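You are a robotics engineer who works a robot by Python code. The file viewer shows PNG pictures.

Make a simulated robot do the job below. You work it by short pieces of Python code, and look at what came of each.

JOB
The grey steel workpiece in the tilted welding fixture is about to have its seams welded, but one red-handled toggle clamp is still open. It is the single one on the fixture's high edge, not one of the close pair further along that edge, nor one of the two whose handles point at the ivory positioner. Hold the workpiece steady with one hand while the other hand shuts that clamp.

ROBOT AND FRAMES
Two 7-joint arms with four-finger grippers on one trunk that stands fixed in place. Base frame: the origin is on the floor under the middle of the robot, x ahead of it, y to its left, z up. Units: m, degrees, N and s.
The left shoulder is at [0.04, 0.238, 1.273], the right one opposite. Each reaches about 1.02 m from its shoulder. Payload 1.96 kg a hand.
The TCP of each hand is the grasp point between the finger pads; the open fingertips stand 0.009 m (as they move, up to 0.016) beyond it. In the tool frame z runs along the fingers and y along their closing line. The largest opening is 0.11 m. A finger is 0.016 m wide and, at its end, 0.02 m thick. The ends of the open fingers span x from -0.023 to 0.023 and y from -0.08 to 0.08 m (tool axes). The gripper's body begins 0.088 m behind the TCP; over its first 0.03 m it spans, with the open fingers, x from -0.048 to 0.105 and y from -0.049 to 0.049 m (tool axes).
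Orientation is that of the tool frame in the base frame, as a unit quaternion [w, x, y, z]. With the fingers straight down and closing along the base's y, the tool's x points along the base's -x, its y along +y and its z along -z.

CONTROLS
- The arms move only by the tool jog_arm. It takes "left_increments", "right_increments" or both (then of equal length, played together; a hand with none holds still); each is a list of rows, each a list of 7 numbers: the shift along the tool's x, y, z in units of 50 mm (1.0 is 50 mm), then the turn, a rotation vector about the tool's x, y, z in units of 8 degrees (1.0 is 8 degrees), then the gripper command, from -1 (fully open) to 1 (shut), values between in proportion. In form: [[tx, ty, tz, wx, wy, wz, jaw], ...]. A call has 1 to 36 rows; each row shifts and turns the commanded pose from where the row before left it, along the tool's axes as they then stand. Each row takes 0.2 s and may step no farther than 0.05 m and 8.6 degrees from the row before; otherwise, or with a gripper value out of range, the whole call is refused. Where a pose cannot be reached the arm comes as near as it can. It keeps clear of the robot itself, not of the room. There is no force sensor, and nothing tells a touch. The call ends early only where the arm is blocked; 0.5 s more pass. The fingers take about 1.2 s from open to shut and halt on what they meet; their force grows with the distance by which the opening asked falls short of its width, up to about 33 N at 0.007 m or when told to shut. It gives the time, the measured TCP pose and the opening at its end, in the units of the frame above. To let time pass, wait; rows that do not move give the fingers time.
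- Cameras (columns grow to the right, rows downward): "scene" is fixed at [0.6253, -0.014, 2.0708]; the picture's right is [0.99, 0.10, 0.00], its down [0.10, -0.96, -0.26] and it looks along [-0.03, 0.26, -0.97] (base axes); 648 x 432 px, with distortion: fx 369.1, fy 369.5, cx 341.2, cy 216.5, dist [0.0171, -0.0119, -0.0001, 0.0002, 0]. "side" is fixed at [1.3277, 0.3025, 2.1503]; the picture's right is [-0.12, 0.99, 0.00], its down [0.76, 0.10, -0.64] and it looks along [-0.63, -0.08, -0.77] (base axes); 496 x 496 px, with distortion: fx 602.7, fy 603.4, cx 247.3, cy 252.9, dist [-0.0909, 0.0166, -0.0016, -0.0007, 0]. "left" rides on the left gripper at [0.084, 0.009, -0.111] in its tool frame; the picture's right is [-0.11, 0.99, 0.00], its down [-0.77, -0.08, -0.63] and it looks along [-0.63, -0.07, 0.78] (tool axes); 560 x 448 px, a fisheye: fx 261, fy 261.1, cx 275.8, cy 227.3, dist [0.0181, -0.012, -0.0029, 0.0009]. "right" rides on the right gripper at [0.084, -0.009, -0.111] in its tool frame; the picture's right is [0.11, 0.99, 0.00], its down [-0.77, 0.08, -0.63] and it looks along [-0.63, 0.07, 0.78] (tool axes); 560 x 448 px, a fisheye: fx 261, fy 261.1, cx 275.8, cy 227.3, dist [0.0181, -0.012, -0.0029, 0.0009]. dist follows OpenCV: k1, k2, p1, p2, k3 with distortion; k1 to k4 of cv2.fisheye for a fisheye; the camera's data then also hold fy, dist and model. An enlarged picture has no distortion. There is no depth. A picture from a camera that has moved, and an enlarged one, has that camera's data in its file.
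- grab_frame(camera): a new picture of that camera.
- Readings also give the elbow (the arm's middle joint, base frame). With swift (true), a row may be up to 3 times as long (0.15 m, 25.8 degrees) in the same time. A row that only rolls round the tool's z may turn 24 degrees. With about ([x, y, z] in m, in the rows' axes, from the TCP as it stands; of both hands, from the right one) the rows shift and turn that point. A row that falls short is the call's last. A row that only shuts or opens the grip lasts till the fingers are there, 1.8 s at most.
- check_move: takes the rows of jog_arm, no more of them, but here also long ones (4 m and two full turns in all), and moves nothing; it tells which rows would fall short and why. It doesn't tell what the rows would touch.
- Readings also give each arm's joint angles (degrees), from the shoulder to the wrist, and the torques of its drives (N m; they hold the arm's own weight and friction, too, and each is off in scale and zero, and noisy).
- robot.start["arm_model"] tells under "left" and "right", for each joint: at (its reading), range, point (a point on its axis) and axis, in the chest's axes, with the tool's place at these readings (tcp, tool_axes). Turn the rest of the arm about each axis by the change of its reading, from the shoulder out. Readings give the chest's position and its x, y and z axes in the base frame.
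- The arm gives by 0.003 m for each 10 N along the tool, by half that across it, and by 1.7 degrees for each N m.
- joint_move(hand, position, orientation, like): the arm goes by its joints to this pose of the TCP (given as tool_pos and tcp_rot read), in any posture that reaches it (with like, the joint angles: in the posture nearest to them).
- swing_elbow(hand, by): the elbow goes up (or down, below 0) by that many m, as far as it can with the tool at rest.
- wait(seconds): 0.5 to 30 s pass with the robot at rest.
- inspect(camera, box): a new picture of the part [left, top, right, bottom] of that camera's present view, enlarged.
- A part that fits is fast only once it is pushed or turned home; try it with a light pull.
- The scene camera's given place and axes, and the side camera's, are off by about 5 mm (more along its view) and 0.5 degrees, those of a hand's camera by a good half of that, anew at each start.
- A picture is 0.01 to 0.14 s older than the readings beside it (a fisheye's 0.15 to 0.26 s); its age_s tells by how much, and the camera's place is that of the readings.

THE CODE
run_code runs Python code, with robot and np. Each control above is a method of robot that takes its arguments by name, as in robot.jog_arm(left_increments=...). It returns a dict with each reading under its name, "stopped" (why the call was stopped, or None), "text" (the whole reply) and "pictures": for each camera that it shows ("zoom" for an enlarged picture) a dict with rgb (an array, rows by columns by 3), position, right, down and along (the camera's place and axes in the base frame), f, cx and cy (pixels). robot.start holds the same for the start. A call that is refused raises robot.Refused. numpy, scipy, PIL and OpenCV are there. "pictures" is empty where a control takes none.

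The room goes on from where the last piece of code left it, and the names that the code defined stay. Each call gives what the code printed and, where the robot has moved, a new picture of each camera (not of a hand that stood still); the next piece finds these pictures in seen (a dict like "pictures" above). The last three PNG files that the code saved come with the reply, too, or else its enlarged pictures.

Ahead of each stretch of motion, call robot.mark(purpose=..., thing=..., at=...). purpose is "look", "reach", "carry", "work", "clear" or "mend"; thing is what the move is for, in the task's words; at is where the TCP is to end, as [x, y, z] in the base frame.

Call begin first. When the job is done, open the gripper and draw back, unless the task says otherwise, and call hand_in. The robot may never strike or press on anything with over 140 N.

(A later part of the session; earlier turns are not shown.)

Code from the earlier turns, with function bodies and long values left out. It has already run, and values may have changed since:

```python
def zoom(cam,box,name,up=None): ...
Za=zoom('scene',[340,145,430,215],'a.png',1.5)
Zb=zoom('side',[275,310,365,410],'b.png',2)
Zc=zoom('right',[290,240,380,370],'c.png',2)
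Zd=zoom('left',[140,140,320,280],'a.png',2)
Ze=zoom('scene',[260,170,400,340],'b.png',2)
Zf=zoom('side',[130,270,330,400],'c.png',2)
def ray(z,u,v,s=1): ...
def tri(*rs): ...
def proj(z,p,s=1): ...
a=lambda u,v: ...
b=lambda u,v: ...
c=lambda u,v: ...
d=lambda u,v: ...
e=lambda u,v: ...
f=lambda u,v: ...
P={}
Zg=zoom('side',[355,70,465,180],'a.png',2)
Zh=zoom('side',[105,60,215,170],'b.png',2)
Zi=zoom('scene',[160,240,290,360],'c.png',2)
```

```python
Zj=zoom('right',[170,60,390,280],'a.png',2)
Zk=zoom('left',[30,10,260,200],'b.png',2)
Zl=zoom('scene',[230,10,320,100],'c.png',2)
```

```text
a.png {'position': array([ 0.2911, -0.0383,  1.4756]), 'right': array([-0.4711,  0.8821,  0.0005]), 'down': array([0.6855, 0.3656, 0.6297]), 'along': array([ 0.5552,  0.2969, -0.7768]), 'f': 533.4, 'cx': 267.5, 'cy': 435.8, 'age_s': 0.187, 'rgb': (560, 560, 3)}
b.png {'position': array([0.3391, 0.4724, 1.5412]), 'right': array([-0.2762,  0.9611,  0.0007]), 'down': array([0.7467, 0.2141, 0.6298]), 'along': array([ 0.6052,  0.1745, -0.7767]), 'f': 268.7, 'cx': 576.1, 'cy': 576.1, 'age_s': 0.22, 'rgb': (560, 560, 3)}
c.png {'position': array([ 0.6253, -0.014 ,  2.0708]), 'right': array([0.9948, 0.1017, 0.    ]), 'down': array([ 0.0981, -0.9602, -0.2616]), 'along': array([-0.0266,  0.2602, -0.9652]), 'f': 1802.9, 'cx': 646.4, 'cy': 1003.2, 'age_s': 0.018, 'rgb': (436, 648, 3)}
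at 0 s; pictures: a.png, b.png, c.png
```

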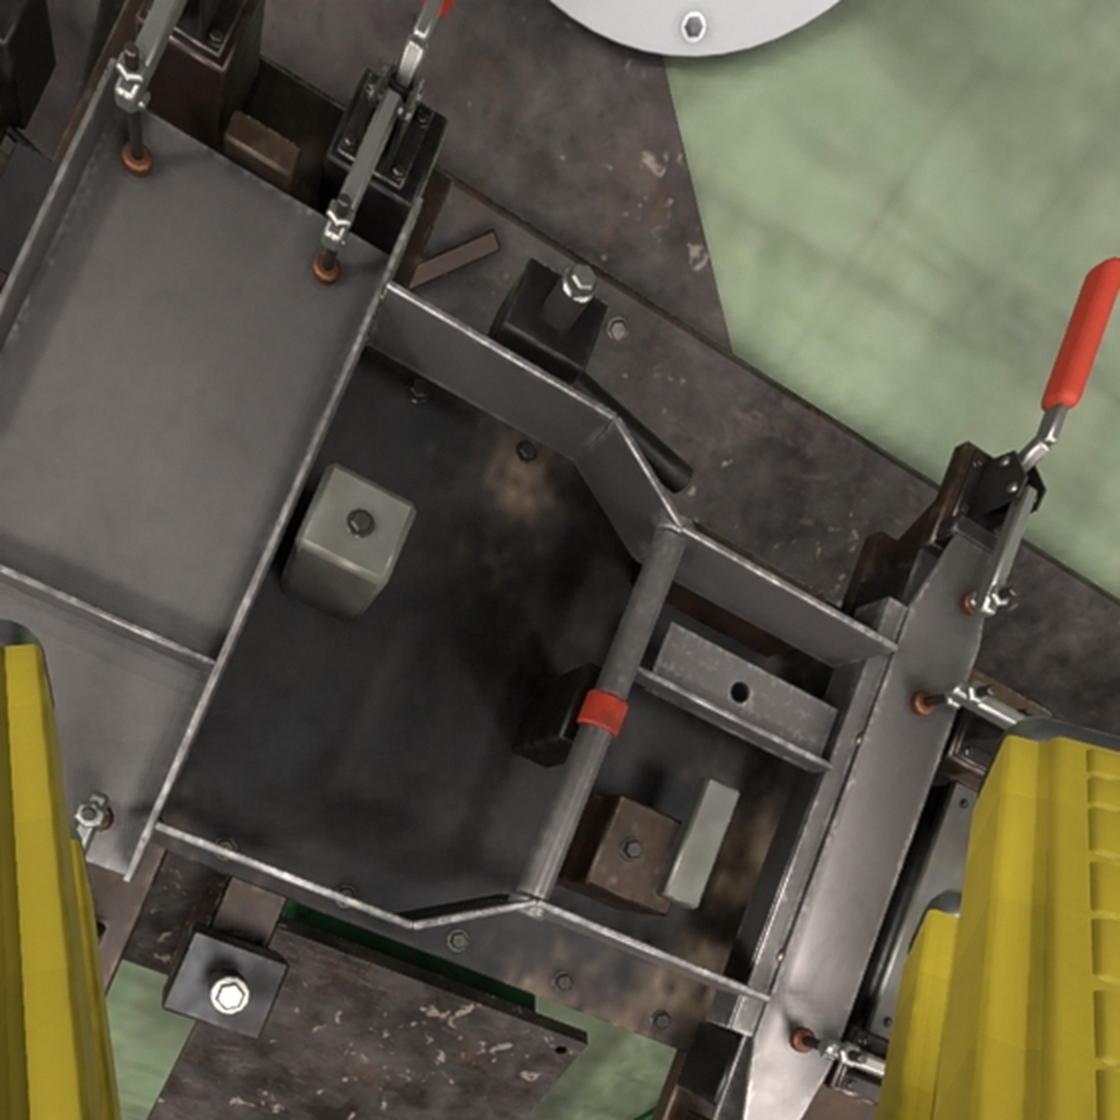

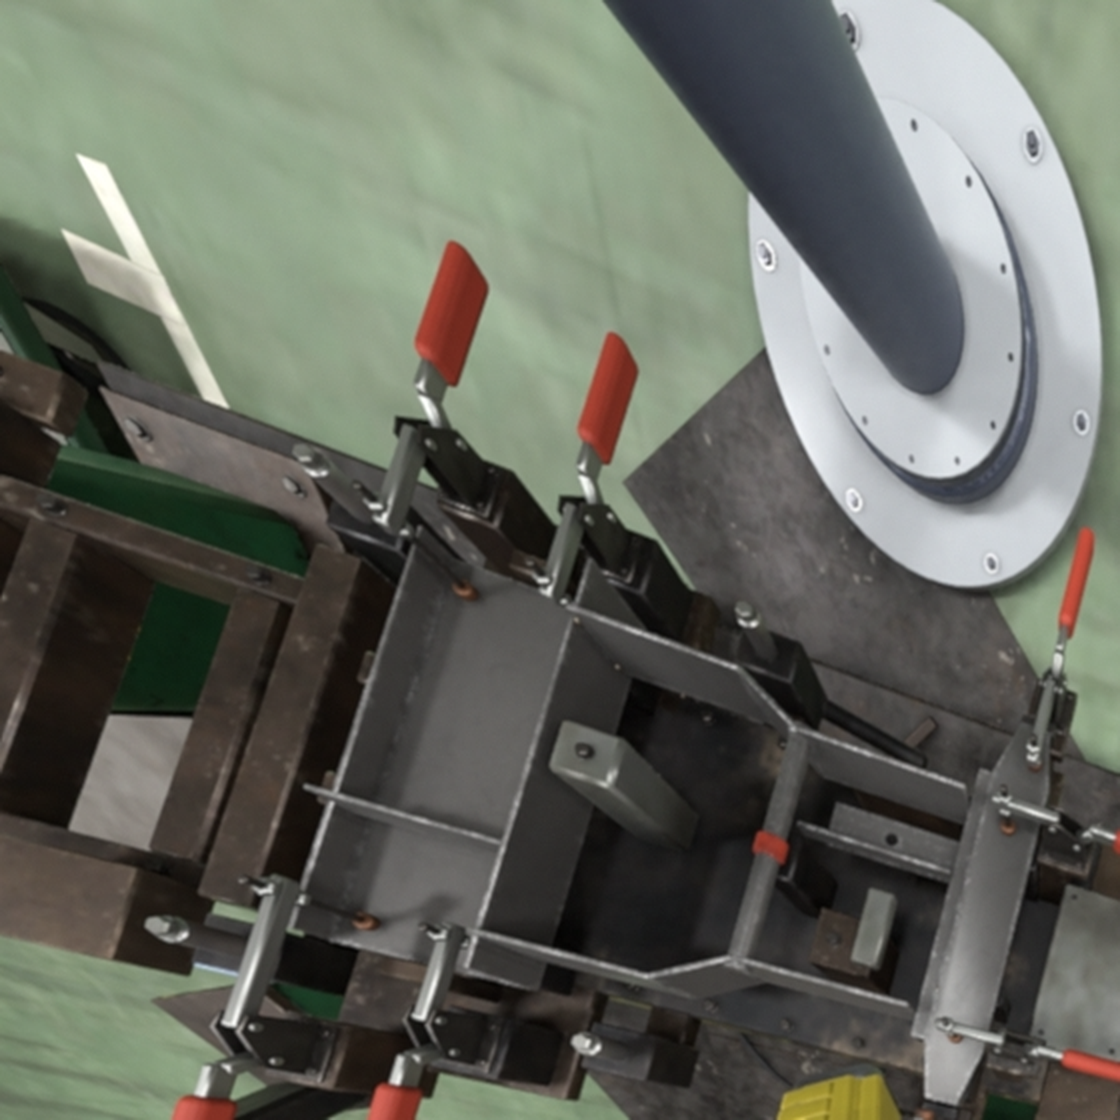

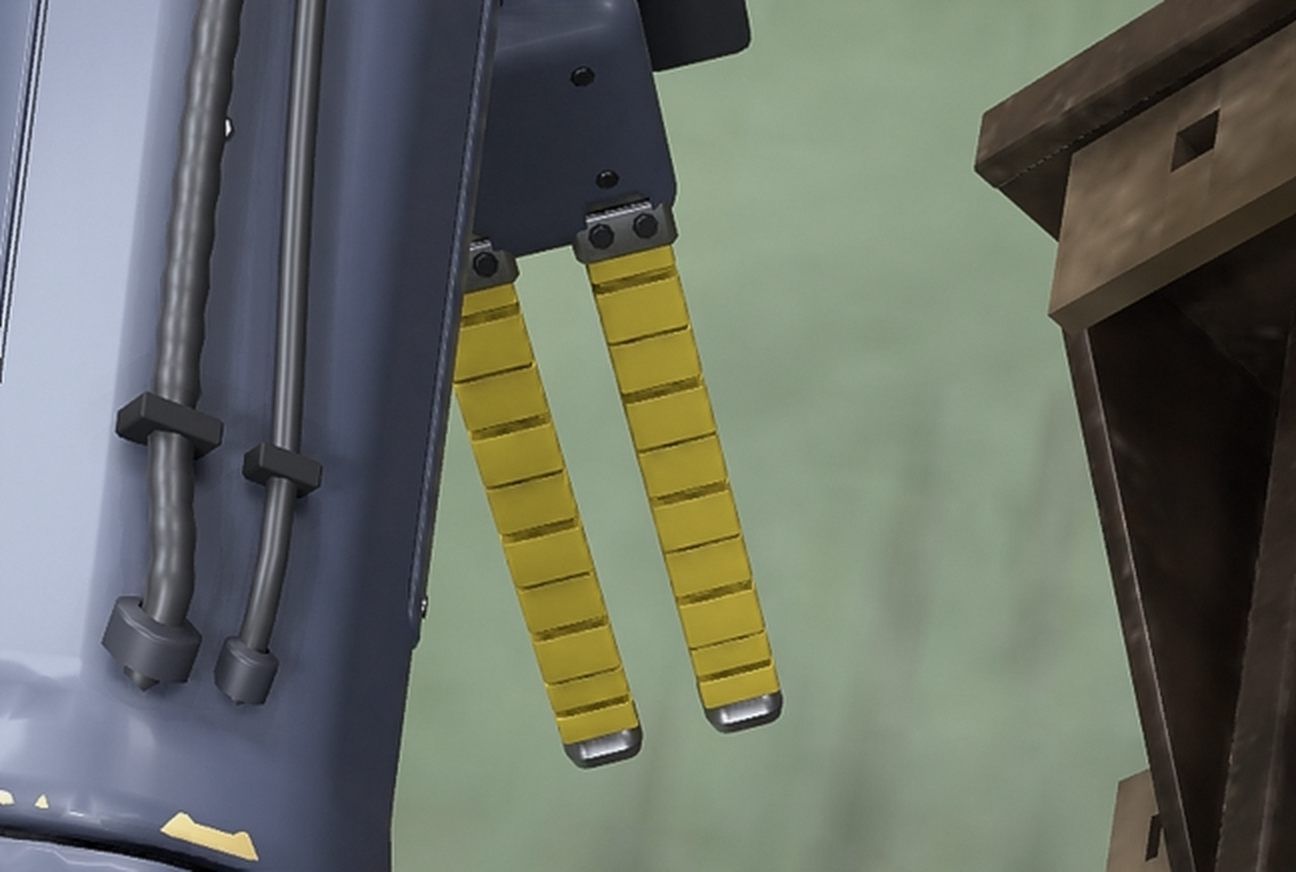

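```python
from scipy.spatial.transform import Rotation as Rot
from scipy.optimize import least_squares
def q2R(q): return Rot.from_quat([q[1],q[2],q[3],q[0]]).as_matrix()
S0=robot.start
ZZ=dict(a=(Za,1.5,'scene'),b=(Zb,2,'side'),c=(Zc,2,'right'),d=(Zd,2,'left'),e=(Ze,2,'scene'),f=(Zf,2,'side'),g=(Zg,2,'side'),h=(Zh,2,'side'),i=(Zi,2,'scene'),j=(Zj,2,'right'),k=(Zk,2,'left'),l=(Zl,2,'scene'))
OBS=dict(
 hp=[('a',627,414),('b',364,685),('c',404,553)],
 hp_far=[('b',478,692),('d',301,702)],
 ap=[('a',520,407),('b',374,547),('c',456,497)],
 ap_far=[('b',486,556),('d',311,634)],
 boltA=[('a',577,463),('b',335,714),('c',397,447)],
 boltB=[('a',679,447),('b',333,781),('c',364,544)],
 boltC=[('b',486,733),('d',343,625)],
 boltD=[('a',688,353),('b',486,799),('d',321,712)],
 c2ap=[('a',239,271),('b',624,316),('d',442,399)],
 c2hp=[('a',283,216),('b',737,409),('d',516,426)],
 c2sp=[('a',152,404),('b',403,176),('d',303,322),('c',643,238)],
 far0=[('e',765,192),('f',782,523),('j',770,997),('c',480,132),('d',200,272),('k',907,1003)],
 far2=[('e',776,573),('f',276,492),('j',414,924),('k',648,975)],
 near0=[('e',490,230),('f',798,392),('j',895,648),('k',966,787)],
 near2=[('e',406,563),('f',391,328),('j',615,418)],
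 near3=[('e',374,784),('f',141,305),('j',388,287)],
 far3=[('e',749,842),('j',160,826),('k',478,935)],
 ring=[('e',597,470),('f',461,438),('j',603,712),('k',771,847)],
 plc2=[('a',460,488),('b',297,575),('c',427,373),('d',249,526)],
 plc1=[('a',467,392),('c',502,399),('d',335,546)],
 fb1=[('e',936,242),('f',753,822),('c',287,168),('j',661,1020),('k',860,1042)],
 fb2=[('e',926,370),('f',572,799),('c',115,99),('j',562,981),('k',786,1025)],
 fb3=[('e',915,503),('f',391,778),('j',458,940),('k',712,1007)],
 fb4=[('e',903,638),('f',213,757),('j',346,893)],
 pinf=[('e',930,727),('f',66,630),('j',229,995),('k',585,1043)],
 pinn=[('i',1009,382),('j',578,283),('k',744,612)],
 blk=[('e',520,746),('f',147,380),('j',360,521),('k',585,750)],
 bb=[('e',724,379),('j',630,848),('k',835,941)],
 tack=[('e',762,187),('c',498,58),('d',281,233),('b',235,405)],
 scr=[('a',300,61),('d',752,401)],
 scr2=[('e',626,66),('j',963,803)],
)
BB={-1:[('f',609,281),('k',1033,145)],0:[('i',718,122),('k',1081,422)],1:[('i',963,322),('j',694,26),('k',991,563)],2:[('k',853,499)],3:[('i',573,799),('k',766,255)]}
FT=[('left',-1,-1,'g',207,783),('left',1,-1,'g',143,688),('left',-1,1,'g',833,668),('right',-1,-1,'h',203,765),('right',-1,1,'h',818,660),('left',-1,-1,'l',742,702),('left',1,-1,'l',602,738)]
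cams=['scene','side','left','right']
def corr(z,x):
    R=Rot.from_rotvec(x[3:6]).as_matrix()
    w=dict(z);w['position']=z['position']+x[:3]
    for k in('right','down','along'): w[k]=R@z[k]
    return w
names=list(OBS)
p0=np.array([tri(*[ray(ZZ[k][0],u,v,ZZ[k][1]) for k,u,v in OBS[n]])[0] for n in names])
def res(x,verbose=False):
    C={c:x[6*i:6*i+6] for i,c in enumerate(cams)}
    Zs={k:corr(z,C[c]) for k,(z,s,c) in ZZ.items()}
    r=[]
    for c in cams:
        sp,sr=(0.004,0.4) if c in('scene','side') else (0.002,0.25)
        r+=list(C[c][:3]/sp)+list(np.degrees(C[c][3:])/sr)
    pts=x[29:].reshape(-1,3)
    def er(k,u,v,p,sig):
        o,dd=ray(Zs[k],u,v,ZZ[k][1]); q=p-o; e=q-dd*(q@dd)
        return e/sig
    for n,p in zip(names,pts):
        es=[er(k,u,v,p,0.001) for k,u,v in OBS[n]]
        for e_ in es:r+=list(e_)
        if verbose: print(n,p,[round(float(np.linalg.norm(e_)),1) for e_ in es])
    rr,zz,th=x[24:27]
    for i,ob in BB.items():
        p=np.array([rr*np.cos(th-i*np.pi/3),rr*np.sin(th-i*np.pi/3),zz])
        es=[er(k,u,v,p,0.002) for k,u,v in ob]
        for e_ in es:r+=list(e_)
        if verbose: print('B',i,p,[round(float(np.linalg.norm(e_))*2,1) for e_ in es])
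    r.append((zz-0.025)/0.015)
    for h,sx,sy,k,u,v in FT:
        p=np.array(S0[h+'_tool_pos'])+q2R(S0[h+'_tcp_rot'])@np.array([0.015*sx,x[27]*sy,x[28]])
        e_=er(k,u,v,p,0.002);r+=list(e_)
        if verbose: print(h,sx,sy,k,e_*2)
    r+=[(x[27]-0.068)/0.003,(x[28]-0.002)/0.003]
    return np.array(r)
x0=np.r_[np.zeros(24),0.25,0.02,1.5,0.068,0.002,p0.ravel()]
sol=least_squares(res,x0,loss='soft_l1',x_scale=0.01)
res(sol.x,True)
for i,cn in enumerate(cams): print(cn,sol.x[6*i:6*i+3]*1000,np.degrees(sol.x[6*i+3:6*i+6]))
print(sol.x[24:29])
CC={cn:sol.x[6*i:6*i+6] for i,cn in enumerate(cams)}
P=dict(zip(names,sol.x[29:].reshape(-1,3)))
```

```text
hp [0.7541 0.3462 1.1044] [0.9, 0.7, 0.5]
hp_far [0.7546 0.3679 1.1064] [0.3, 0.3]
ap [0.7219 0.3462 1.1011] [0.3, 0.2, 0.2]
ap_far [0.7223 0.3685 1.1028] [0.0, 0.0]
boltA [0.7433 0.3417 1.0693] [0.5, 0.3, 0.1]
boltB [0.7706 0.3417 1.0934] [0.6, 0.1, 0.5]
boltC [0.7433 0.3726 1.0689] [0.1, 0.1]
boltD [0.7711 0.3719 1.0928] [0.9, 0.6, 0.5]
c2ap [0.6348 0.3978 1.0582] [0.3, 0.2, 0.2]
c2hp [0.6468 0.424  1.0444] [0.3, 0.2, 0.2]
c2sp [0.6121 0.3485 1.0685] [1.3, 0.1, 1.1, 0.4]
far0 [0.6259 0.3021 1.0294] [1.0, 0.0, 0.3, 0.7, 0.4, 0.9]
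far2 [0.6522 0.0836 1.0536] [0.9, 0.3, 0.6, 0.7]
near0 [0.4514 0.3041 0.8763] [1.6, 0.4, 1.7, 1.3]
near2 [0.4226 0.085  0.8548] [0.2, 0.2, 0.5]
near3 [ 0.4224 -0.052   0.8522] [0.3, 0.2, 0.4]
far3 [ 0.6542 -0.0533  1.0505] [2.5, 0.2, 2.8]
ring [0.5445 0.1443 0.9444] [1.1, 0.2, 0.6, 0.4]
plc2 [0.7091 0.3323 1.063 ] [0.7, 0.2, 0.0, 0.7]
plc1 [0.7091 0.3648 1.0626] [1.4, 0.3, 0.9]
fb1 [0.7335 0.3011 0.9583] [1.6, 0.8, 0.6, 0.2, 71.9]
fb2 [0.7325 0.2214 0.9584] [1.8, 1.0, 0.8, 0.3, 70.1]
fb3 [0.7323 0.1418 0.9589] [1.1, 0.9, 0.9, 65.0]
fb4 [0.7316 0.0628 0.9558] [1.3, 0.7, 0.6]
pinf [0.7382 0.0128 1.0645] [1.0, 2.3, 0.7, 1.5]
pinn [0.3852 0.0455 0.7584] [0.3, 1.6, 0.7]
blk [ 0.5161 -0.0196  0.9225] [0.3, 0.2, 0.6, 0.2]
bb [0.6144 0.2042 0.9571] [0.9, 0.9, 1.1]
tack [0.6244 0.3179 0.9868] [0.5, 0.5, 1.0, 0.4]
scr [0.6499 0.5138 0.9703] [0.6, 0.6]
scr2 [0.5255 0.4289 0.8689] [0.4, 0.4]
B -1 [-0.2086  0.1291  0.0483] [1.3, 0.3]
B 0 [0.0076 0.2452 0.0483] [0.7, 1.0]
B 1 [0.2161 0.1161 0.0483] [0.2, 0.3, 0.1]
B 2 [ 0.2086 -0.1291  0.0483] [0.4]
B 3 [-0.0076 -0.2452  0.0483] [1.0, 1.4]
left -1 -1 g [-0.0436 -0.7941 -0.0921]
left 1 -1 g [ 0.5635  0.9653 -0.5317]
left -1 1 g [-0.3326 -0.4653  0.2488]
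right -1 -1 h [-0.6007  0.3209  0.5439]
right -1 1 h [-0.3881  0.2956  0.387 ]
left -1 -1 l [-0.0877  0.2705  0.2049]
left 1 -1 l [-0.0807  0.4446  0.3169]
scene [-2.0743  2.663   9.6907] [-0.0545 -0.1031  0.0701]
side [-7.2737  1.1345 -0.6876] [-0.1714  0.3032  0.0492]
left [ 2.7907 -2.0875 -2.7252] [ 0.0937 -0.0775  0.843 ]
right [-1.4556  0.3224  3.1684] [-0.0165  0.3049  0.0508]
[0.2453 0.0483 1.54   0.0717 0.0059]
at 0 s; pictures: none, as the robot has not moved
```

```python
OBS['fb1']=[('e',936,242),('f',753,822),('c',287,168),('j',661,1020)]
OBS['fb2']=[('e',926,370),('f',572,799),('c',115,99),('j',562,981),('k',860,1042),('d',68,378)]
OBS['fb3']=[('e',915,503),('f',391,778),('j',458,940),('k',786,1025)]
OBS['fb4']=[('e',903,638),('f',213,757),('j',346,893),('k',712,1007)]
OBS['far3']=[('j',160,826),('k',478,935)]
sol=least_squares(res,sol.x,loss='soft_l1',x_scale=0.01)
res(sol.x,True)
for i,cn in enumerate(cams): print(cn,sol.x[6*i:6*i+3]*1000,np.degrees(sol.x[6*i+3:6*i+6]))
print(sol.x[24:29])
CC={cn:sol.x[6*i:6*i+6] for i,cn in enumerate(cams)}
P=dict(zip(names,sol.x[29:].reshape(-1,3)))
def cr(k,u,v): return ray(corr(ZZ[k][0],CC[ZZ[k][2]]),u,v,ZZ[k][1])
def onplane(r,n,p):
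    o,dd=r; return o+dd*((p-o)@n)/(dd@n)
print('tip',tri(cr('a',532,185),cr('b',495,100)))
print('hb',tri(cr('a',553,335),cr('b',445,495),cr('c',497,610)))
print('pad',tri(cr('a',328,295),cr('d',247,572),cr('c',615,537)))
print('spindle top',tri(cr('a',443,274),cr('d',217,683),cr('c',588,660)))
print('arm end',tri(cr('a',362,275),cr('d',225,617)))
```

```text
hp [0.7546 0.346  1.1034] [0.8, 0.7, 0.6]
hp_far [0.7552 0.3674 1.1055] [0.7, 0.7]
ap [0.7224 0.3461 1.1002] [0.3, 0.2, 0.3]
ap_far [0.7228 0.3681 1.1019] [0.4, 0.4]
boltA [0.7439 0.3416 1.0683] [0.5, 0.3, 0.2]
boltB [0.7712 0.3415 1.0924] [0.6, 0.0, 0.6]
boltC [0.744  0.3721 1.0681] [0.4, 0.4]
boltD [0.7717 0.3715 1.0921] [0.9, 0.5, 0.4]
c2ap [0.6352 0.3977 1.0575] [0.4, 0.4, 0.4]
c2hp [0.6474 0.4238 1.0437] [0.2, 0.2, 0.1]
c2sp [0.6124 0.3484 1.0676] [1.3, 0.1, 0.9, 0.4]
far0 [0.6261 0.3018 1.0286] [1.1, 0.3, 0.3, 0.7, 0.5, 1.0]
far2 [0.6523 0.0829 1.0526] [1.0, 0.5, 0.5, 1.4]
near0 [0.4517 0.304  0.8752] [1.7, 0.4, 1.5, 1.3]
near2 [0.4225 0.0846 0.8534] [0.2, 0.2, 0.5]
near3 [ 0.4222 -0.0526  0.8508] [0.6, 0.3, 0.5]
far3 [ 0.6555 -0.0542  1.0492] [0.8, 0.8]
ring [0.5445 0.1439 0.9432] [1.1, 0.4, 0.7, 0.2]
plc2 [0.7095 0.332  1.0622] [0.5, 0.2, 0.2, 0.4]
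plc1 [0.7094 0.3643 1.062 ] [1.1, 0.4, 0.7]
fb1 [0.7345 0.3018 0.9564] [0.9, 0.4, 0.7, 0.1]
fb2 [0.7337 0.2221 0.9559] [0.9, 0.8, 0.5, 0.7, 1.4, 0.7]
fb3 [0.7334 0.1419 0.9568] [0.4, 0.2, 0.6, 0.3]
fb4 [0.7326 0.0625 0.9554] [0.6, 0.8, 1.4, 2.0]
pinf [0.738  0.0119 1.064 ] [1.4, 1.4, 0.5, 0.7]
pinn [0.3849 0.045  0.7571] [0.2, 1.8, 1.0]
blk [ 0.5158 -0.0204  0.9213] [0.4, 0.4, 0.7, 0.6]
bb [0.6144 0.2037 0.9565] [0.9, 0.9, 0.9]
tack [0.6248 0.3176 0.9859] [0.5, 0.5, 1.1, 0.3]
scr [0.6504 0.5132 0.9707] [0.4, 0.4]
scr2 [0.5259 0.4292 0.8673] [0.3, 0.3]
B -1 [-0.2081  0.1299  0.048 ] [1.1, 0.5]
B 0 [0.0084 0.2452 0.048 ] [0.4, 0.7]
B 1 [0.2165 0.1153 0.048 ] [0.3, 0.5, 0.1]
B 2 [ 0.2081 -0.1299  0.048 ] [0.5]
B 3 [-0.0084 -0.2452  0.048 ] [0.4, 0.9]
left -1 -1 g [-0.1251 -0.7388  0.0135]
left 1 -1 g [ 0.507   1.0409 -0.4493]
left -1 1 g [-0.3916 -0.642   0.2581]
right -1 -1 h [-0.9369  1.0552  0.595 ]
right -1 1 h [-0.5893  0.897   0.4579]
left -1 -1 l [-0.0537  0.0806  0.0677]
left 1 -1 l [0.0043 0.2582 0.1694]
scene [-2.7536  2.0076 10.846 ] [-0.0615 -0.1375  0.0037]
side [-5.5328  0.1143  0.2563] [-0.139   0.3075  0.0301]
left [ 3.1018  0.1057 -4.0544] [-0.0513 -0.1425  0.5754]
right [-1.795  -0.1919  2.897 ] [-0.0242  0.2998  0.0381]
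[0.2453 0.048  1.5365 0.0718 0.0061]
tip (array([0.7069, 0.3568, 1.24  ]), [0.1, 0.1])
hb (array([0.7277, 0.3579, 1.1352]), [1.8, 1.5, 2.0])
pad (array([0.6619, 0.3563, 1.1475]), [2.1, 1.1, 2.2])
spindle top (array([0.69  , 0.3569, 1.1735]), [0.7, 0.3, 0.7])
arm end (array([0.6681, 0.3566, 1.1658]), [0.3, 0.3])
at 0 s; pictures: none, as the robot has not moved
```

```python
tilt=np.radians(41.1)
U=np.array([np.cos(tilt),0,np.sin(tilt)]);N=np.array([-np.sin(tilt),0,np.cos(tilt)]);Y=np.array([0,1.,0])
Zm=zoom('side',[325,310,425,385],'a.png',2);ZZ['m']=(Zm,2,'side')
Zn=zoom('scene',[345,110,410,200],'b.png',2);ZZ['n']=(Zn,2,'scene')
Zo=zoom('scene',[365,335,465,432],'c.png',2);ZZ['o']=(Zo,2,'scene')
```

```text
a.png {'position': array([1.3277, 0.3025, 2.1503]), 'right': array([-0.1239,  0.9923,  0.    ]), 'down': array([ 0.7644,  0.0954, -0.6376]), 'along': array([-0.6327, -0.079 , -0.7704]), 'f': 2923.9, 'cx': -378.0, 'cy': -215.6, 'age_s': 0.028, 'rgb': (496, 496, 3)}
b.png {'position': array([ 0.6253, -0.014 ,  2.0708]), 'right': array([0.9948, 0.1017, 0.    ]), 'down': array([ 0.0981, -0.9602, -0.2616]), 'along': array([-0.0266,  0.2602, -0.9652]), 'f': 1794.5, 'cx': 147.6, 'cy': 516.2, 'age_s': 0.018, 'rgb': (436, 648, 3)}
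c.png {'position': array([ 0.6253, -0.014 ,  2.0708]), 'right': array([0.9948, 0.1017, 0.    ]), 'down': array([ 0.0981, -0.9602, -0.2616]), 'along': array([-0.0266,  0.2602, -0.9652]), 'f': 1671.8, 'cx': -9.2, 'cy': -534.6, 'age_s': 0.018, 'rgb': (436, 648, 3)}
at 0 s; pictures: a.png, b.png, c.png
```

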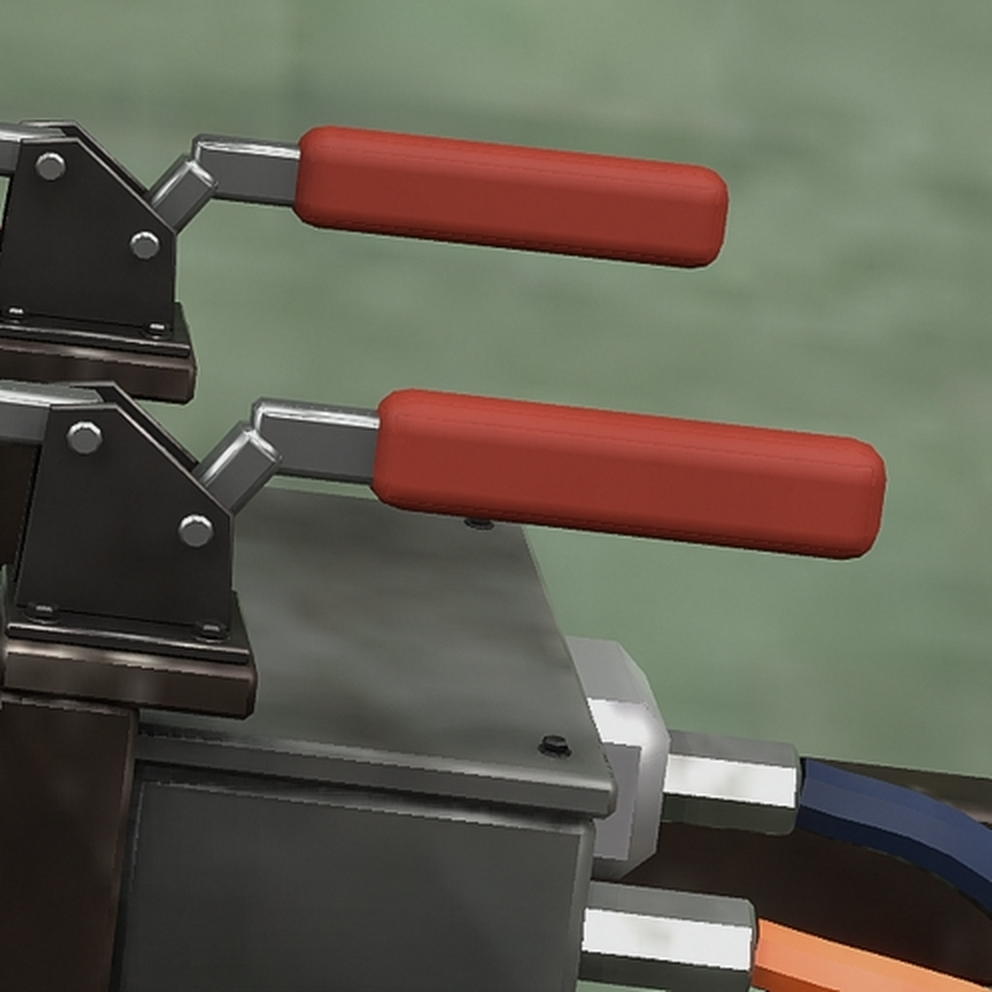

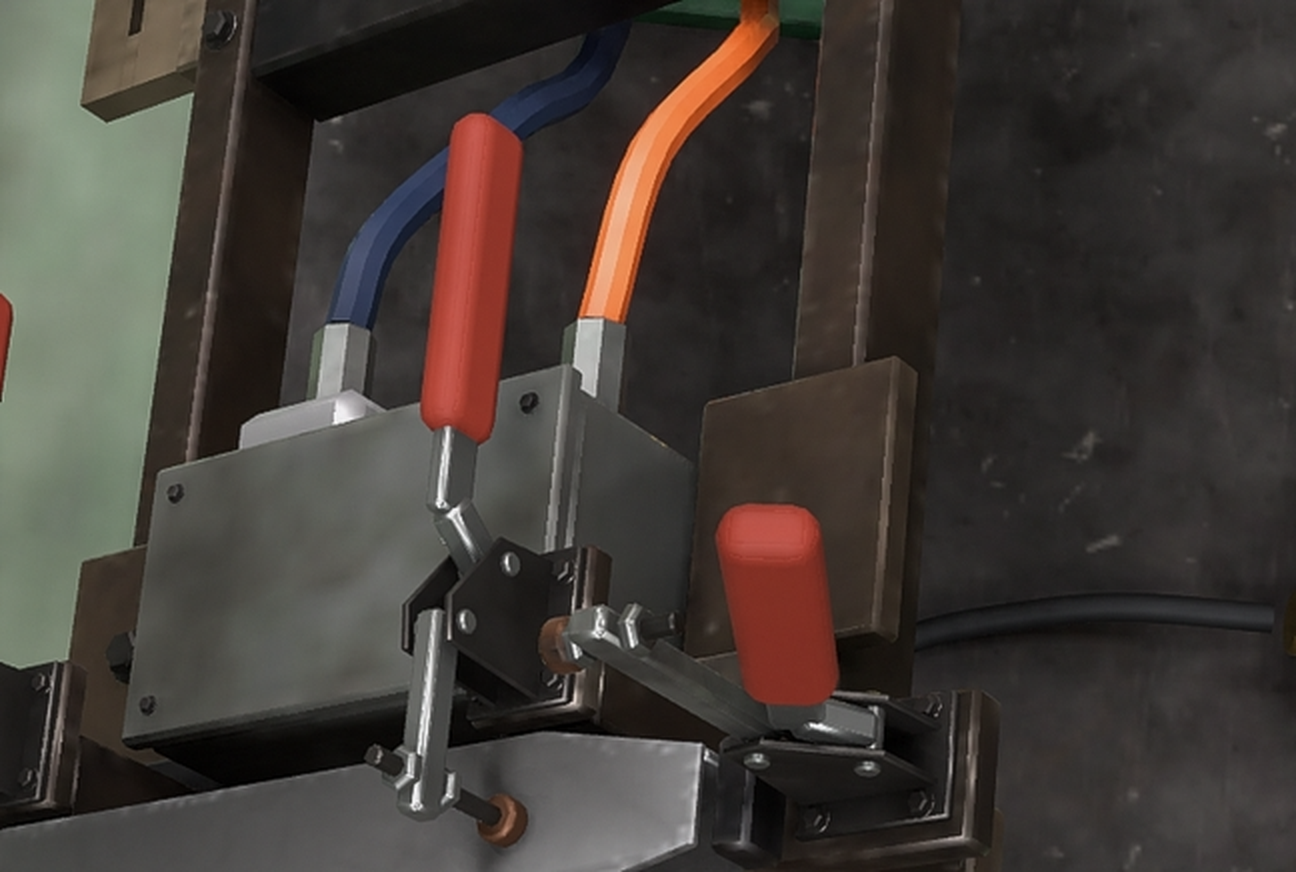

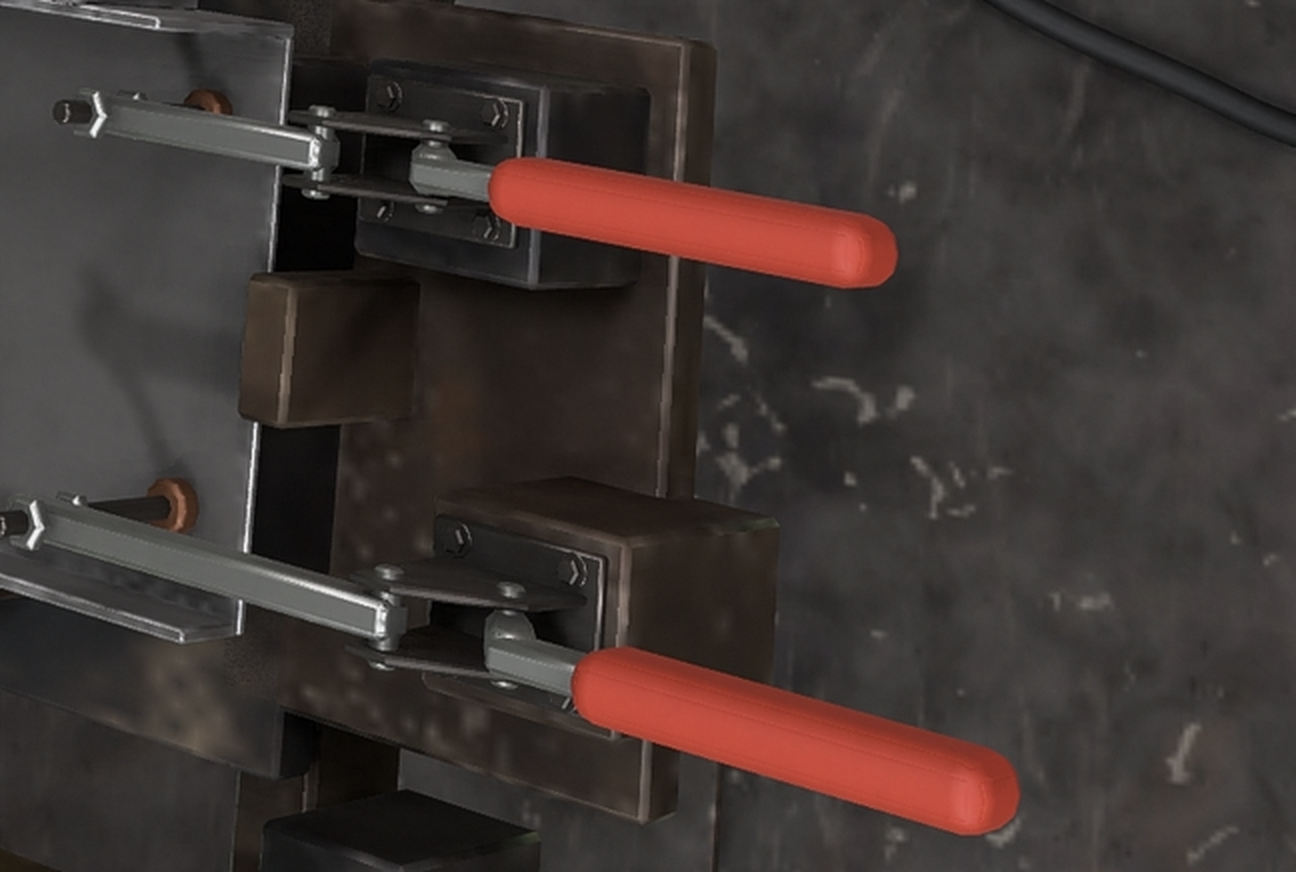

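```python
c2=P['c2hp']-0.0107*U
for nm,uv in dict(tl=(415,389),tr=(850,437),bl=(410,512),br=(845,558),end=(884,500),start=(376,447)).items():
    p=onplane(cr('m',*uv),U,c2)-c2; print(nm,round(p@Y,4),round(p@N,4))
PIV=np.array([0.7549,0.357,1.1040])
for nm,p in dict(tip=[0.7069,0.3568,1.24],hb=[0.7277,0.3579,1.1352]).items():
    p=np.array(p)-PIV; print(nm,p@U,p@N,np.linalg.norm(p),np.degrees(np.arctan2(p@N,p@U)))
for nm,uv in dict(l0=(464,632),l1=(533,852),r0=(526,600),r1=(586,762)).items():
    p=onplane(cr('c',*uv),Y,PIV); print(nm,p)
for nm in ['far0','far2','far3','near0','near2','near3','ring','plc1','pinf','blk','c2hp','hp','ap']:
    print(nm,round(P[nm]@U,4),round(P[nm][1],4),round(P[nm]@N,4))
print(robot.check_move.__doc__, robot.joint_move.__doc__)
```

```text
tl 0.0447 0.0335
tr 0.1379 0.033
bl 0.0467 0.0059
br 0.1401 0.006
end 0.1467 0.0198
start 0.0378 0.0197
tip 0.053231990597518306 0.1340386331511393 0.1442221896935419 68.34003482817623
hb 1.3183398171166808e-05 0.04139178452541043 0.04140157001853908 89.98175113593273
l0 [0.7431 0.357  1.1371]
l1 [0.73   0.357  1.2152]
r0 [0.7104 0.357  1.1427]
r1 [0.6996 0.357  1.2012]
far0 1.148 0.3018 0.3635
far2 1.1835 0.0829 0.3644
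far3 1.1837 -0.0542 0.3598
near0 0.9157 0.304 0.3626
near2 0.8793 0.0846 0.3653
near3 0.8774 -0.0526 0.3635
ring 1.0303 0.1439 0.3528
plc1 1.2327 0.3643 0.3339
pinf 1.2556 0.0119 0.3167
blk 0.9943 -0.0204 0.3551
c2hp 1.174 0.4238 0.361
hp 1.294 0.346 0.3354
ap 1.2676 0.3461 0.3542
None None
at 0 s; pictures: none, as the robot has not moved
```

```python
print('rodend',tri(cr('e',757,466),cr('f',423,517)))
def pose(r,h): return np.array(r[h+'_tool_pos']),q2R(r[h+'_tcp_rot'])
def Rphi(deg):
    t=np.radians(deg); z=np.array([np.cos(t),0,np.sin(t)]); return np.column_stack([np.cross(Y,z),Y,z])
def rows_from(p,R,poses,jaws):
    out=[]
    for (p2,R2),j in zip(poses,jaws):
        out.append([float(v) for v in np.r_[R.T@(p2-p)/0.05,np.degrees(Rot.from_matrix(R.T@R2).as_rotvec())/8,j]])
        p,R=p2,R2
    return out
def ease(n):
    t=np.arange(1,n+1)/n; return 0.5*(1-np.cos(np.pi*t))*0.7+0.3*t
def line(p,R,p2,R2,n):
    w=Rot.from_matrix(R.T@R2).as_rotvec()
    return [(p+(p2-p)*s,R@Rot.from_rotvec(w*s).as_matrix()) for s in ease(n)]
def jaw(w): return 1-2*w/0.11
def swing(p,R,deg):
    Q=Rot.from_rotvec(Y*np.radians(deg)).as_matrix(); return PIV+Q@(p-PIV),Q@R
cmd={h:pose(S0,h) for h in('left','right')}
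RG=Rphi(41.1-90); pG=1.09*U+0.144*Y+0.350*N
th=np.radians(100.5); Hd=np.array([np.cos(th),0,np.sin(th)]);Hn=np.array([-np.sin(th),0,np.cos(th)])
RL=Rphi(-12); pL=PIV+0.113*Hd+0.0198*Hn+0.004*RL[:,2]
print(pG,pL,swing(pL,RL,60)[0])
preR=pG+0.08*N; preL=pL-0.07*RL[:,2]
n=16
pr=line(*cmd['right'],preR,RG,n); pl=line(*cmd['left'],preL,RL,n)
rr=rows_from(*cmd['right'],pr,np.linspace(-1,jaw(0.06),n)); rl=rows_from(*cmd['left'],pl,np.linspace(-1,jaw(0.06),n))
print(np.abs(np.array(rr)).max(0),np.abs(np.array(rl)).max(0))
pl2=pl+line(preL,RL,pL,RL,4)+[swing(pL,RL,a_) for a_ in np.linspace(5,65,13)]
pr2=pr+line(preR,RG,pG,RG,4)+[(pG,RG)]*13
r=robot.check_move(left_increments=rows_from(*cmd['left'],pl2,[0]*33),right_increments=rows_from(*cmd['right'],pr2,[0]*33))
print(r['text'])
```

```text
rodend (array([0.638 , 0.1441, 1.021 ]), [0.5, 0.5])
[0.5913 0.144  0.9803] [0.7188 0.357  1.2107] [0.8292 0.357  1.1886]
[0.2414 0.2114 0.6381 0.0859 0.4428 0.2291 1.    ] [0.1687 0.3042 0.5102 0.1639 0.8373 0.2024 1.    ]
every row is in reach
at 0 s; pictures: scene, side
```

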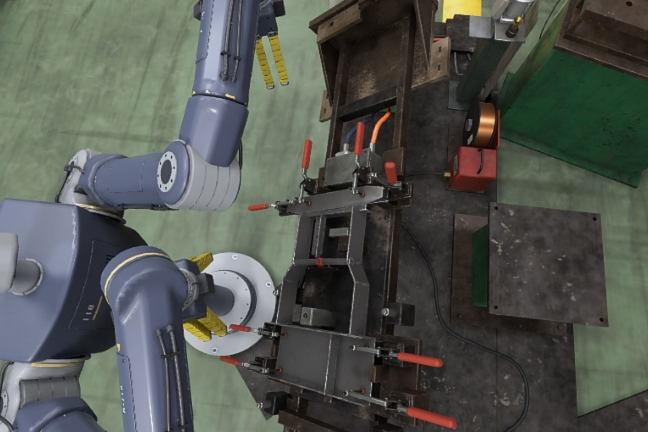

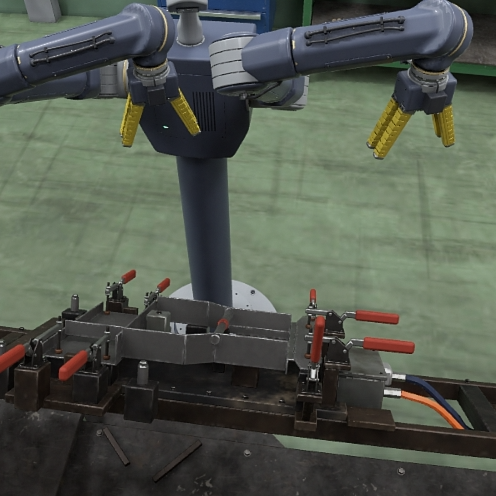

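```python
def go(hand,poses,jaws):
    rows=rows_from(*cmd[hand],poses,jaws)
    r=robot.jog_arm(**{hand+'_increments':rows})
    cmd[hand]=poses[-1]
    p,R=pose(r,hand)
    print('stopped',r['stopped'],'| err mm',(p-poses[-1][0])*1000,'deg',np.degrees(Rot.from_matrix(poses[-1][1].T@R).as_rotvec()))
    print(r['text'])
    return r
pG=1.09*U+0.144*Y+0.349*N
robot.mark(purpose='reach',thing='grey steel workpiece',at=[float(v) for v in pG])
n=14
r=go('right',line(*cmd['right'],pG+0.07*N,RG,n),np.linspace(-1,jaw(0.06),n))
Zp=zoom('right',[150,80,410,320],'a.png',2)
```

```text
stopped None | err mm [ 1.3561 -1.2     1.2179] deg [-0.1073  0.1354  0.0402]
time: 3.3
left_tool_pos: [0.4215, 0.4947, 1.4303]
left_tcp_rot: [0.0, -0.192, 0.981, 0.0]
left_grip_width: 0.1099
left_joint angles: [127.4, -12.9, 78.7, 91.7, -78.9, -134.0, -16.3]
left_joint torques: [25.43, -3.21, -8.51, -4.88, -0.08, -0.11, 0.02]
left_elbow: [0.3837, 0.1714, 1.5437]
right_tool_pos: [0.5473, 0.1428, 1.0335]
right_tcp_rot: [0.35, 0.0, 0.937, 0.001]
right_grip_width: 0.0608
right_joint angles: [103.1, -6.6, -113.4, 106.9, -152.3, 97.5, -87.8]
right_joint torques: [25.98, 2.95, 8.28, -3.22, -0.65, -0.13, -0.09]
right_elbow: [0.4681, -0.1593, 1.357]
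right joints allow a turn about the tool's z of: [270.0, -110.0]
chest position: [0.0001, -0.0009, 1.2733]
chest axes: [[1.0, -0.0001, 0.0], [0.0001, 1.0, 0.0001], [0.0, -0.0001, 1.0]]
a.png {'position': array([0.411 , 0.1347, 1.0634]), 'right': array([-0.0807,  0.9942, -0.0709]), 'down': array([0.1683, 0.0837, 0.9822]), 'along': array([ 0.9824,  0.0673, -0.174 ]), 'f': 455.8, 'cx': 268.9, 'cy': 346.7, 'age_s': 0.184, 'rgb': (560, 560, 3)}
at 3 s; pictures: scene, right, side, a.png
```

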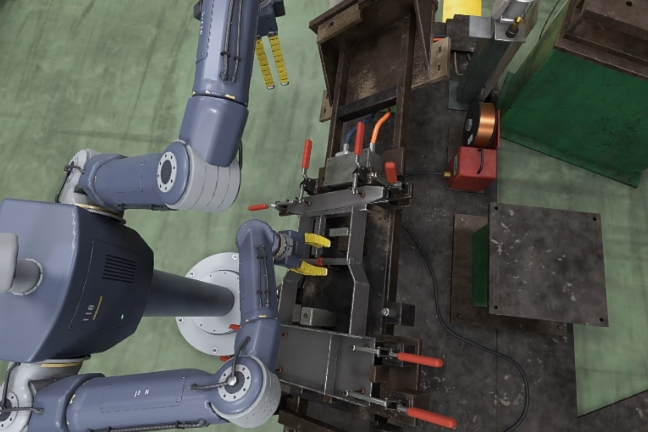

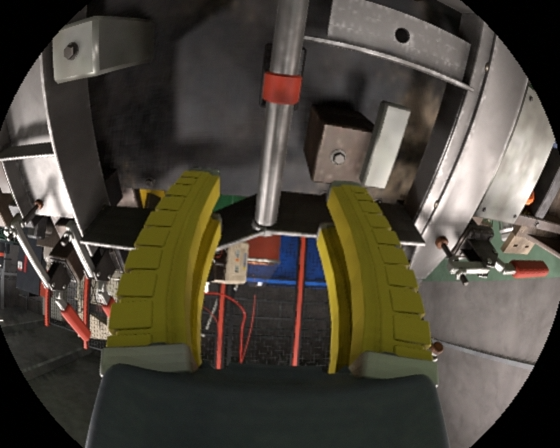

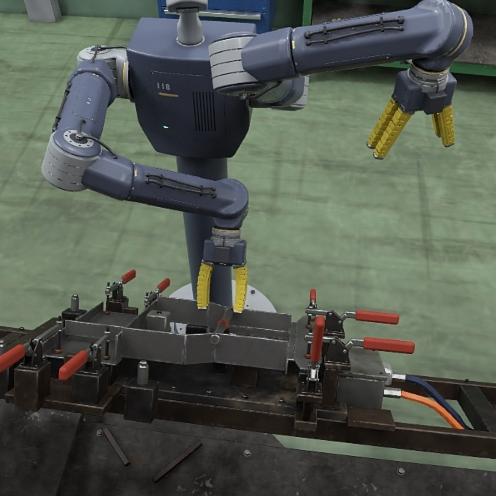

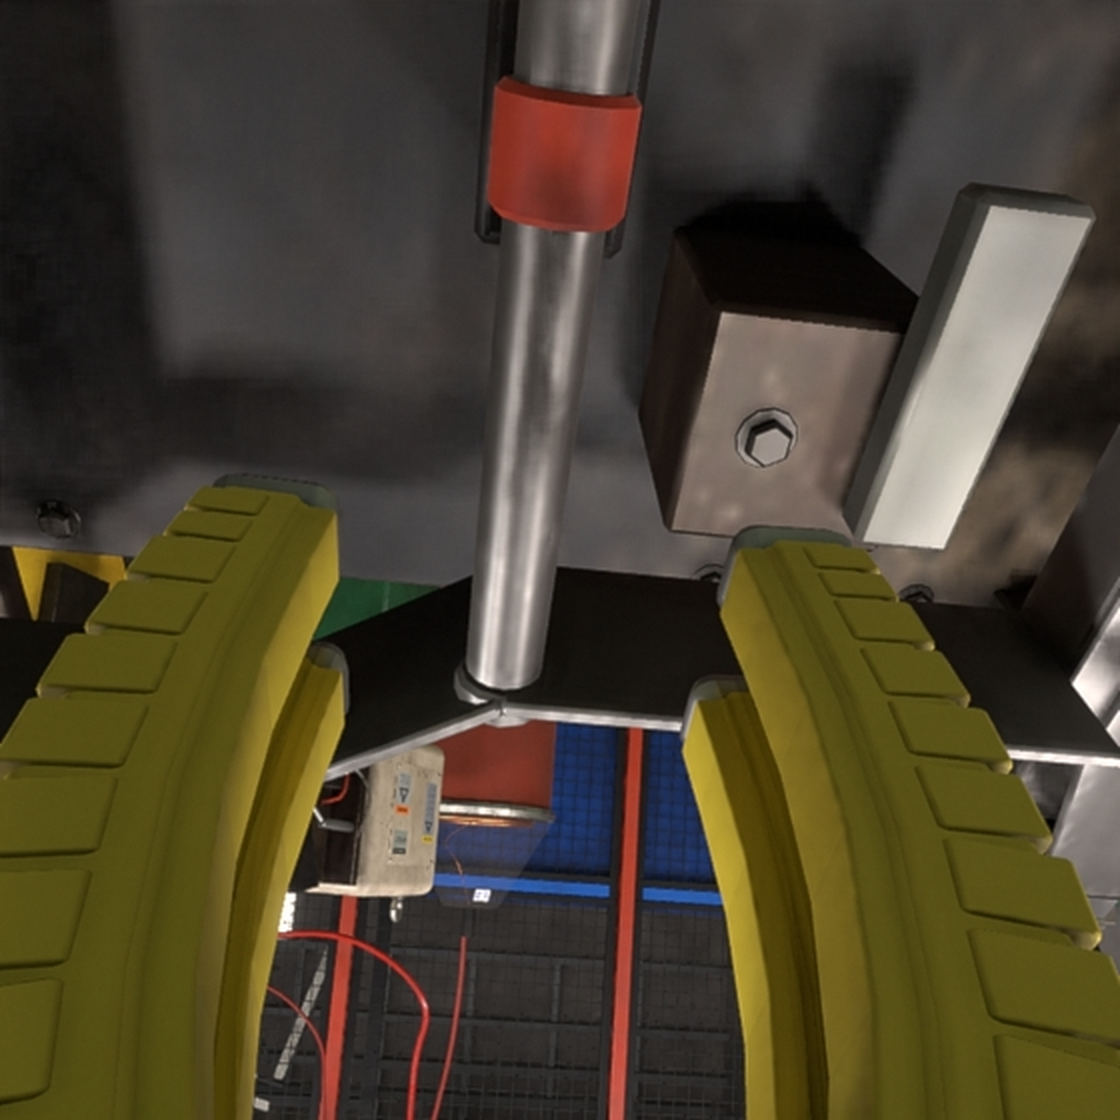

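```python
def handcorr(z,h,r):
    R0=pose(S0,h)[1];R1=pose(r,h)[1];T=R1@R0.T
    return corr(z,np.r_[T@CC[h][:3],T@CC[h][3:]])
zp=handcorr(Zp,'right',r)
pR,RR=pose(r,'right')
for uv in [(564,158),(522,480),(510,620)]:
    p=onplane(ray(zp,*uv,2),N,0.351*N);print('rod',p@U,p[1],RR.T@(p-pR))
for nm,uv in dict(l_near=(338,505),r_near=(733,548),l_far=(346,668),r_far=(692,695)).items():
    p=onplane(ray(zp,*uv,2),RR[:,2],pR+0.012*RR[:,2]);print(nm,RR.T@(p-pR))
print(tri(ray(zp,564,158,2),cr('e',597,470),cr('f',461,438),cr('j',603,712)))
print(tri(ray(zp,768,440,2),cr('e',724,379),cr('j',630,848)))
for uv in [(990,205),(865,543)]: 
    print('bar',[ (round(onplane(ray(zp,*uv,2),N,h*N)@U,3),round(onplane(ray(zp,*uv,2),N,h*N)[1],3)) for h in (0.33,0.35,0.37)])
p=tri(ray(zp,990,205,2),cr('j',709,779),cr('e',647,339));print(p,p[0]@U,p[0]@N)
```

```text
rod 1.0330274315227725 0.14285378892305772 [ 0.0586 -0.0001  0.0682]
rod 1.094318343503333 0.14144075878984613 [-0.0027 -0.0015  0.068 ]
rod 1.1309742909126668 0.1420965490296514 [-0.0393 -0.0008  0.0679]
l_near [ 0.017  -0.0309  0.012 ]
r_near [0.0163 0.031  0.012 ]
l_far [-0.0145 -0.0304  0.012 ]
r_far [-0.0138  0.031   0.012 ]
(array([0.5448, 0.1434, 0.9449]), [1.2, 1.3, 1.2, 0.3])
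(array([0.6139, 0.2029, 0.9578]), [0.8, 1.2, 0.9])
bar [(np.float64(1.035), np.float64(0.23)), (np.float64(1.032), np.float64(0.221)), (np.float64(1.029), np.float64(0.211))]
bar [(np.float64(1.112), np.float64(0.23)), (np.float64(1.102), np.float64(0.221)), (np.float64(1.092), np.float64(0.212))]
(array([0.5633, 0.2304, 0.9283]), [0.4, 0.9, 0.6]) 1.0347120893398714 0.32927741927361087
at 3 s; pictures: none, as the robot has not moved
```

```python
pG=1.089*U+0.143*Y+0.348*N
robot.mark(purpose='reach',thing='grey steel workpiece',at=[float(v) for v in pG])
path=line(*cmd['right'],pG,RG,6)
r=go('right',path+[(pG,RG)],list(np.linspace(jaw(0.06),jaw(0.045),6))+[1.0])
Zq=zoom('right',[170,100,390,300],'a.png',2)
```

```text
stopped None | err mm [ 0.4361 -0.2     0.8783] deg [-0.0269 -0.0121  0.2549]
time: 5.5
left_tool_pos: [0.4216, 0.4949, 1.4302]
left_tcp_rot: [0.0, -0.192, 0.981, 0.0]
left_grip_width: 0.1099
left_joint angles: [127.4, -12.9, 78.7, 91.7, -78.9, -134.0, -16.3]
left_joint torques: [24.06, -3.52, -8.58, -4.27, -0.07, -0.07, 0.08]
left_elbow: [0.3837, 0.1714, 1.5437]
right_tool_pos: [0.5923, 0.1428, 0.979]
right_tcp_rot: [0.351, 0.002, 0.936, 0.001]
right_grip_width: 0.0157
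right_joint angles: [97.2, -6.4, -117.2, 98.5, -154.8, 91.0, -88.8]
right_joint torques: [27.13, 0.81, 8.58, -2.87, -0.63, -0.3, -0.2]
right_elbow: [0.4742, -0.1588, 1.3149]
right joints allow a turn about the tool's z of: [270.0, -110.0]
chest position: [0.0003, -0.0008, 1.2733]
chest axes: [[1.0, 0.0, -0.0001], [0.0, 1.0, 0.0], [0.0001, 0.0, 1.0]]
a.png {'position': array([0.4564, 0.1366, 1.0074]), 'right': array([-0.0758,  0.9949, -0.0676]), 'down': array([0.1686, 0.0795, 0.9825]), 'along': array([ 0.9827,  0.0631, -0.1738]), 'f': 573.8, 'cx': 267.6, 'cy': 355.1, 'age_s': 0.192, 'rgb': (560, 560, 3)}
at 6 s; pictures: scene, right, side, a.png
```

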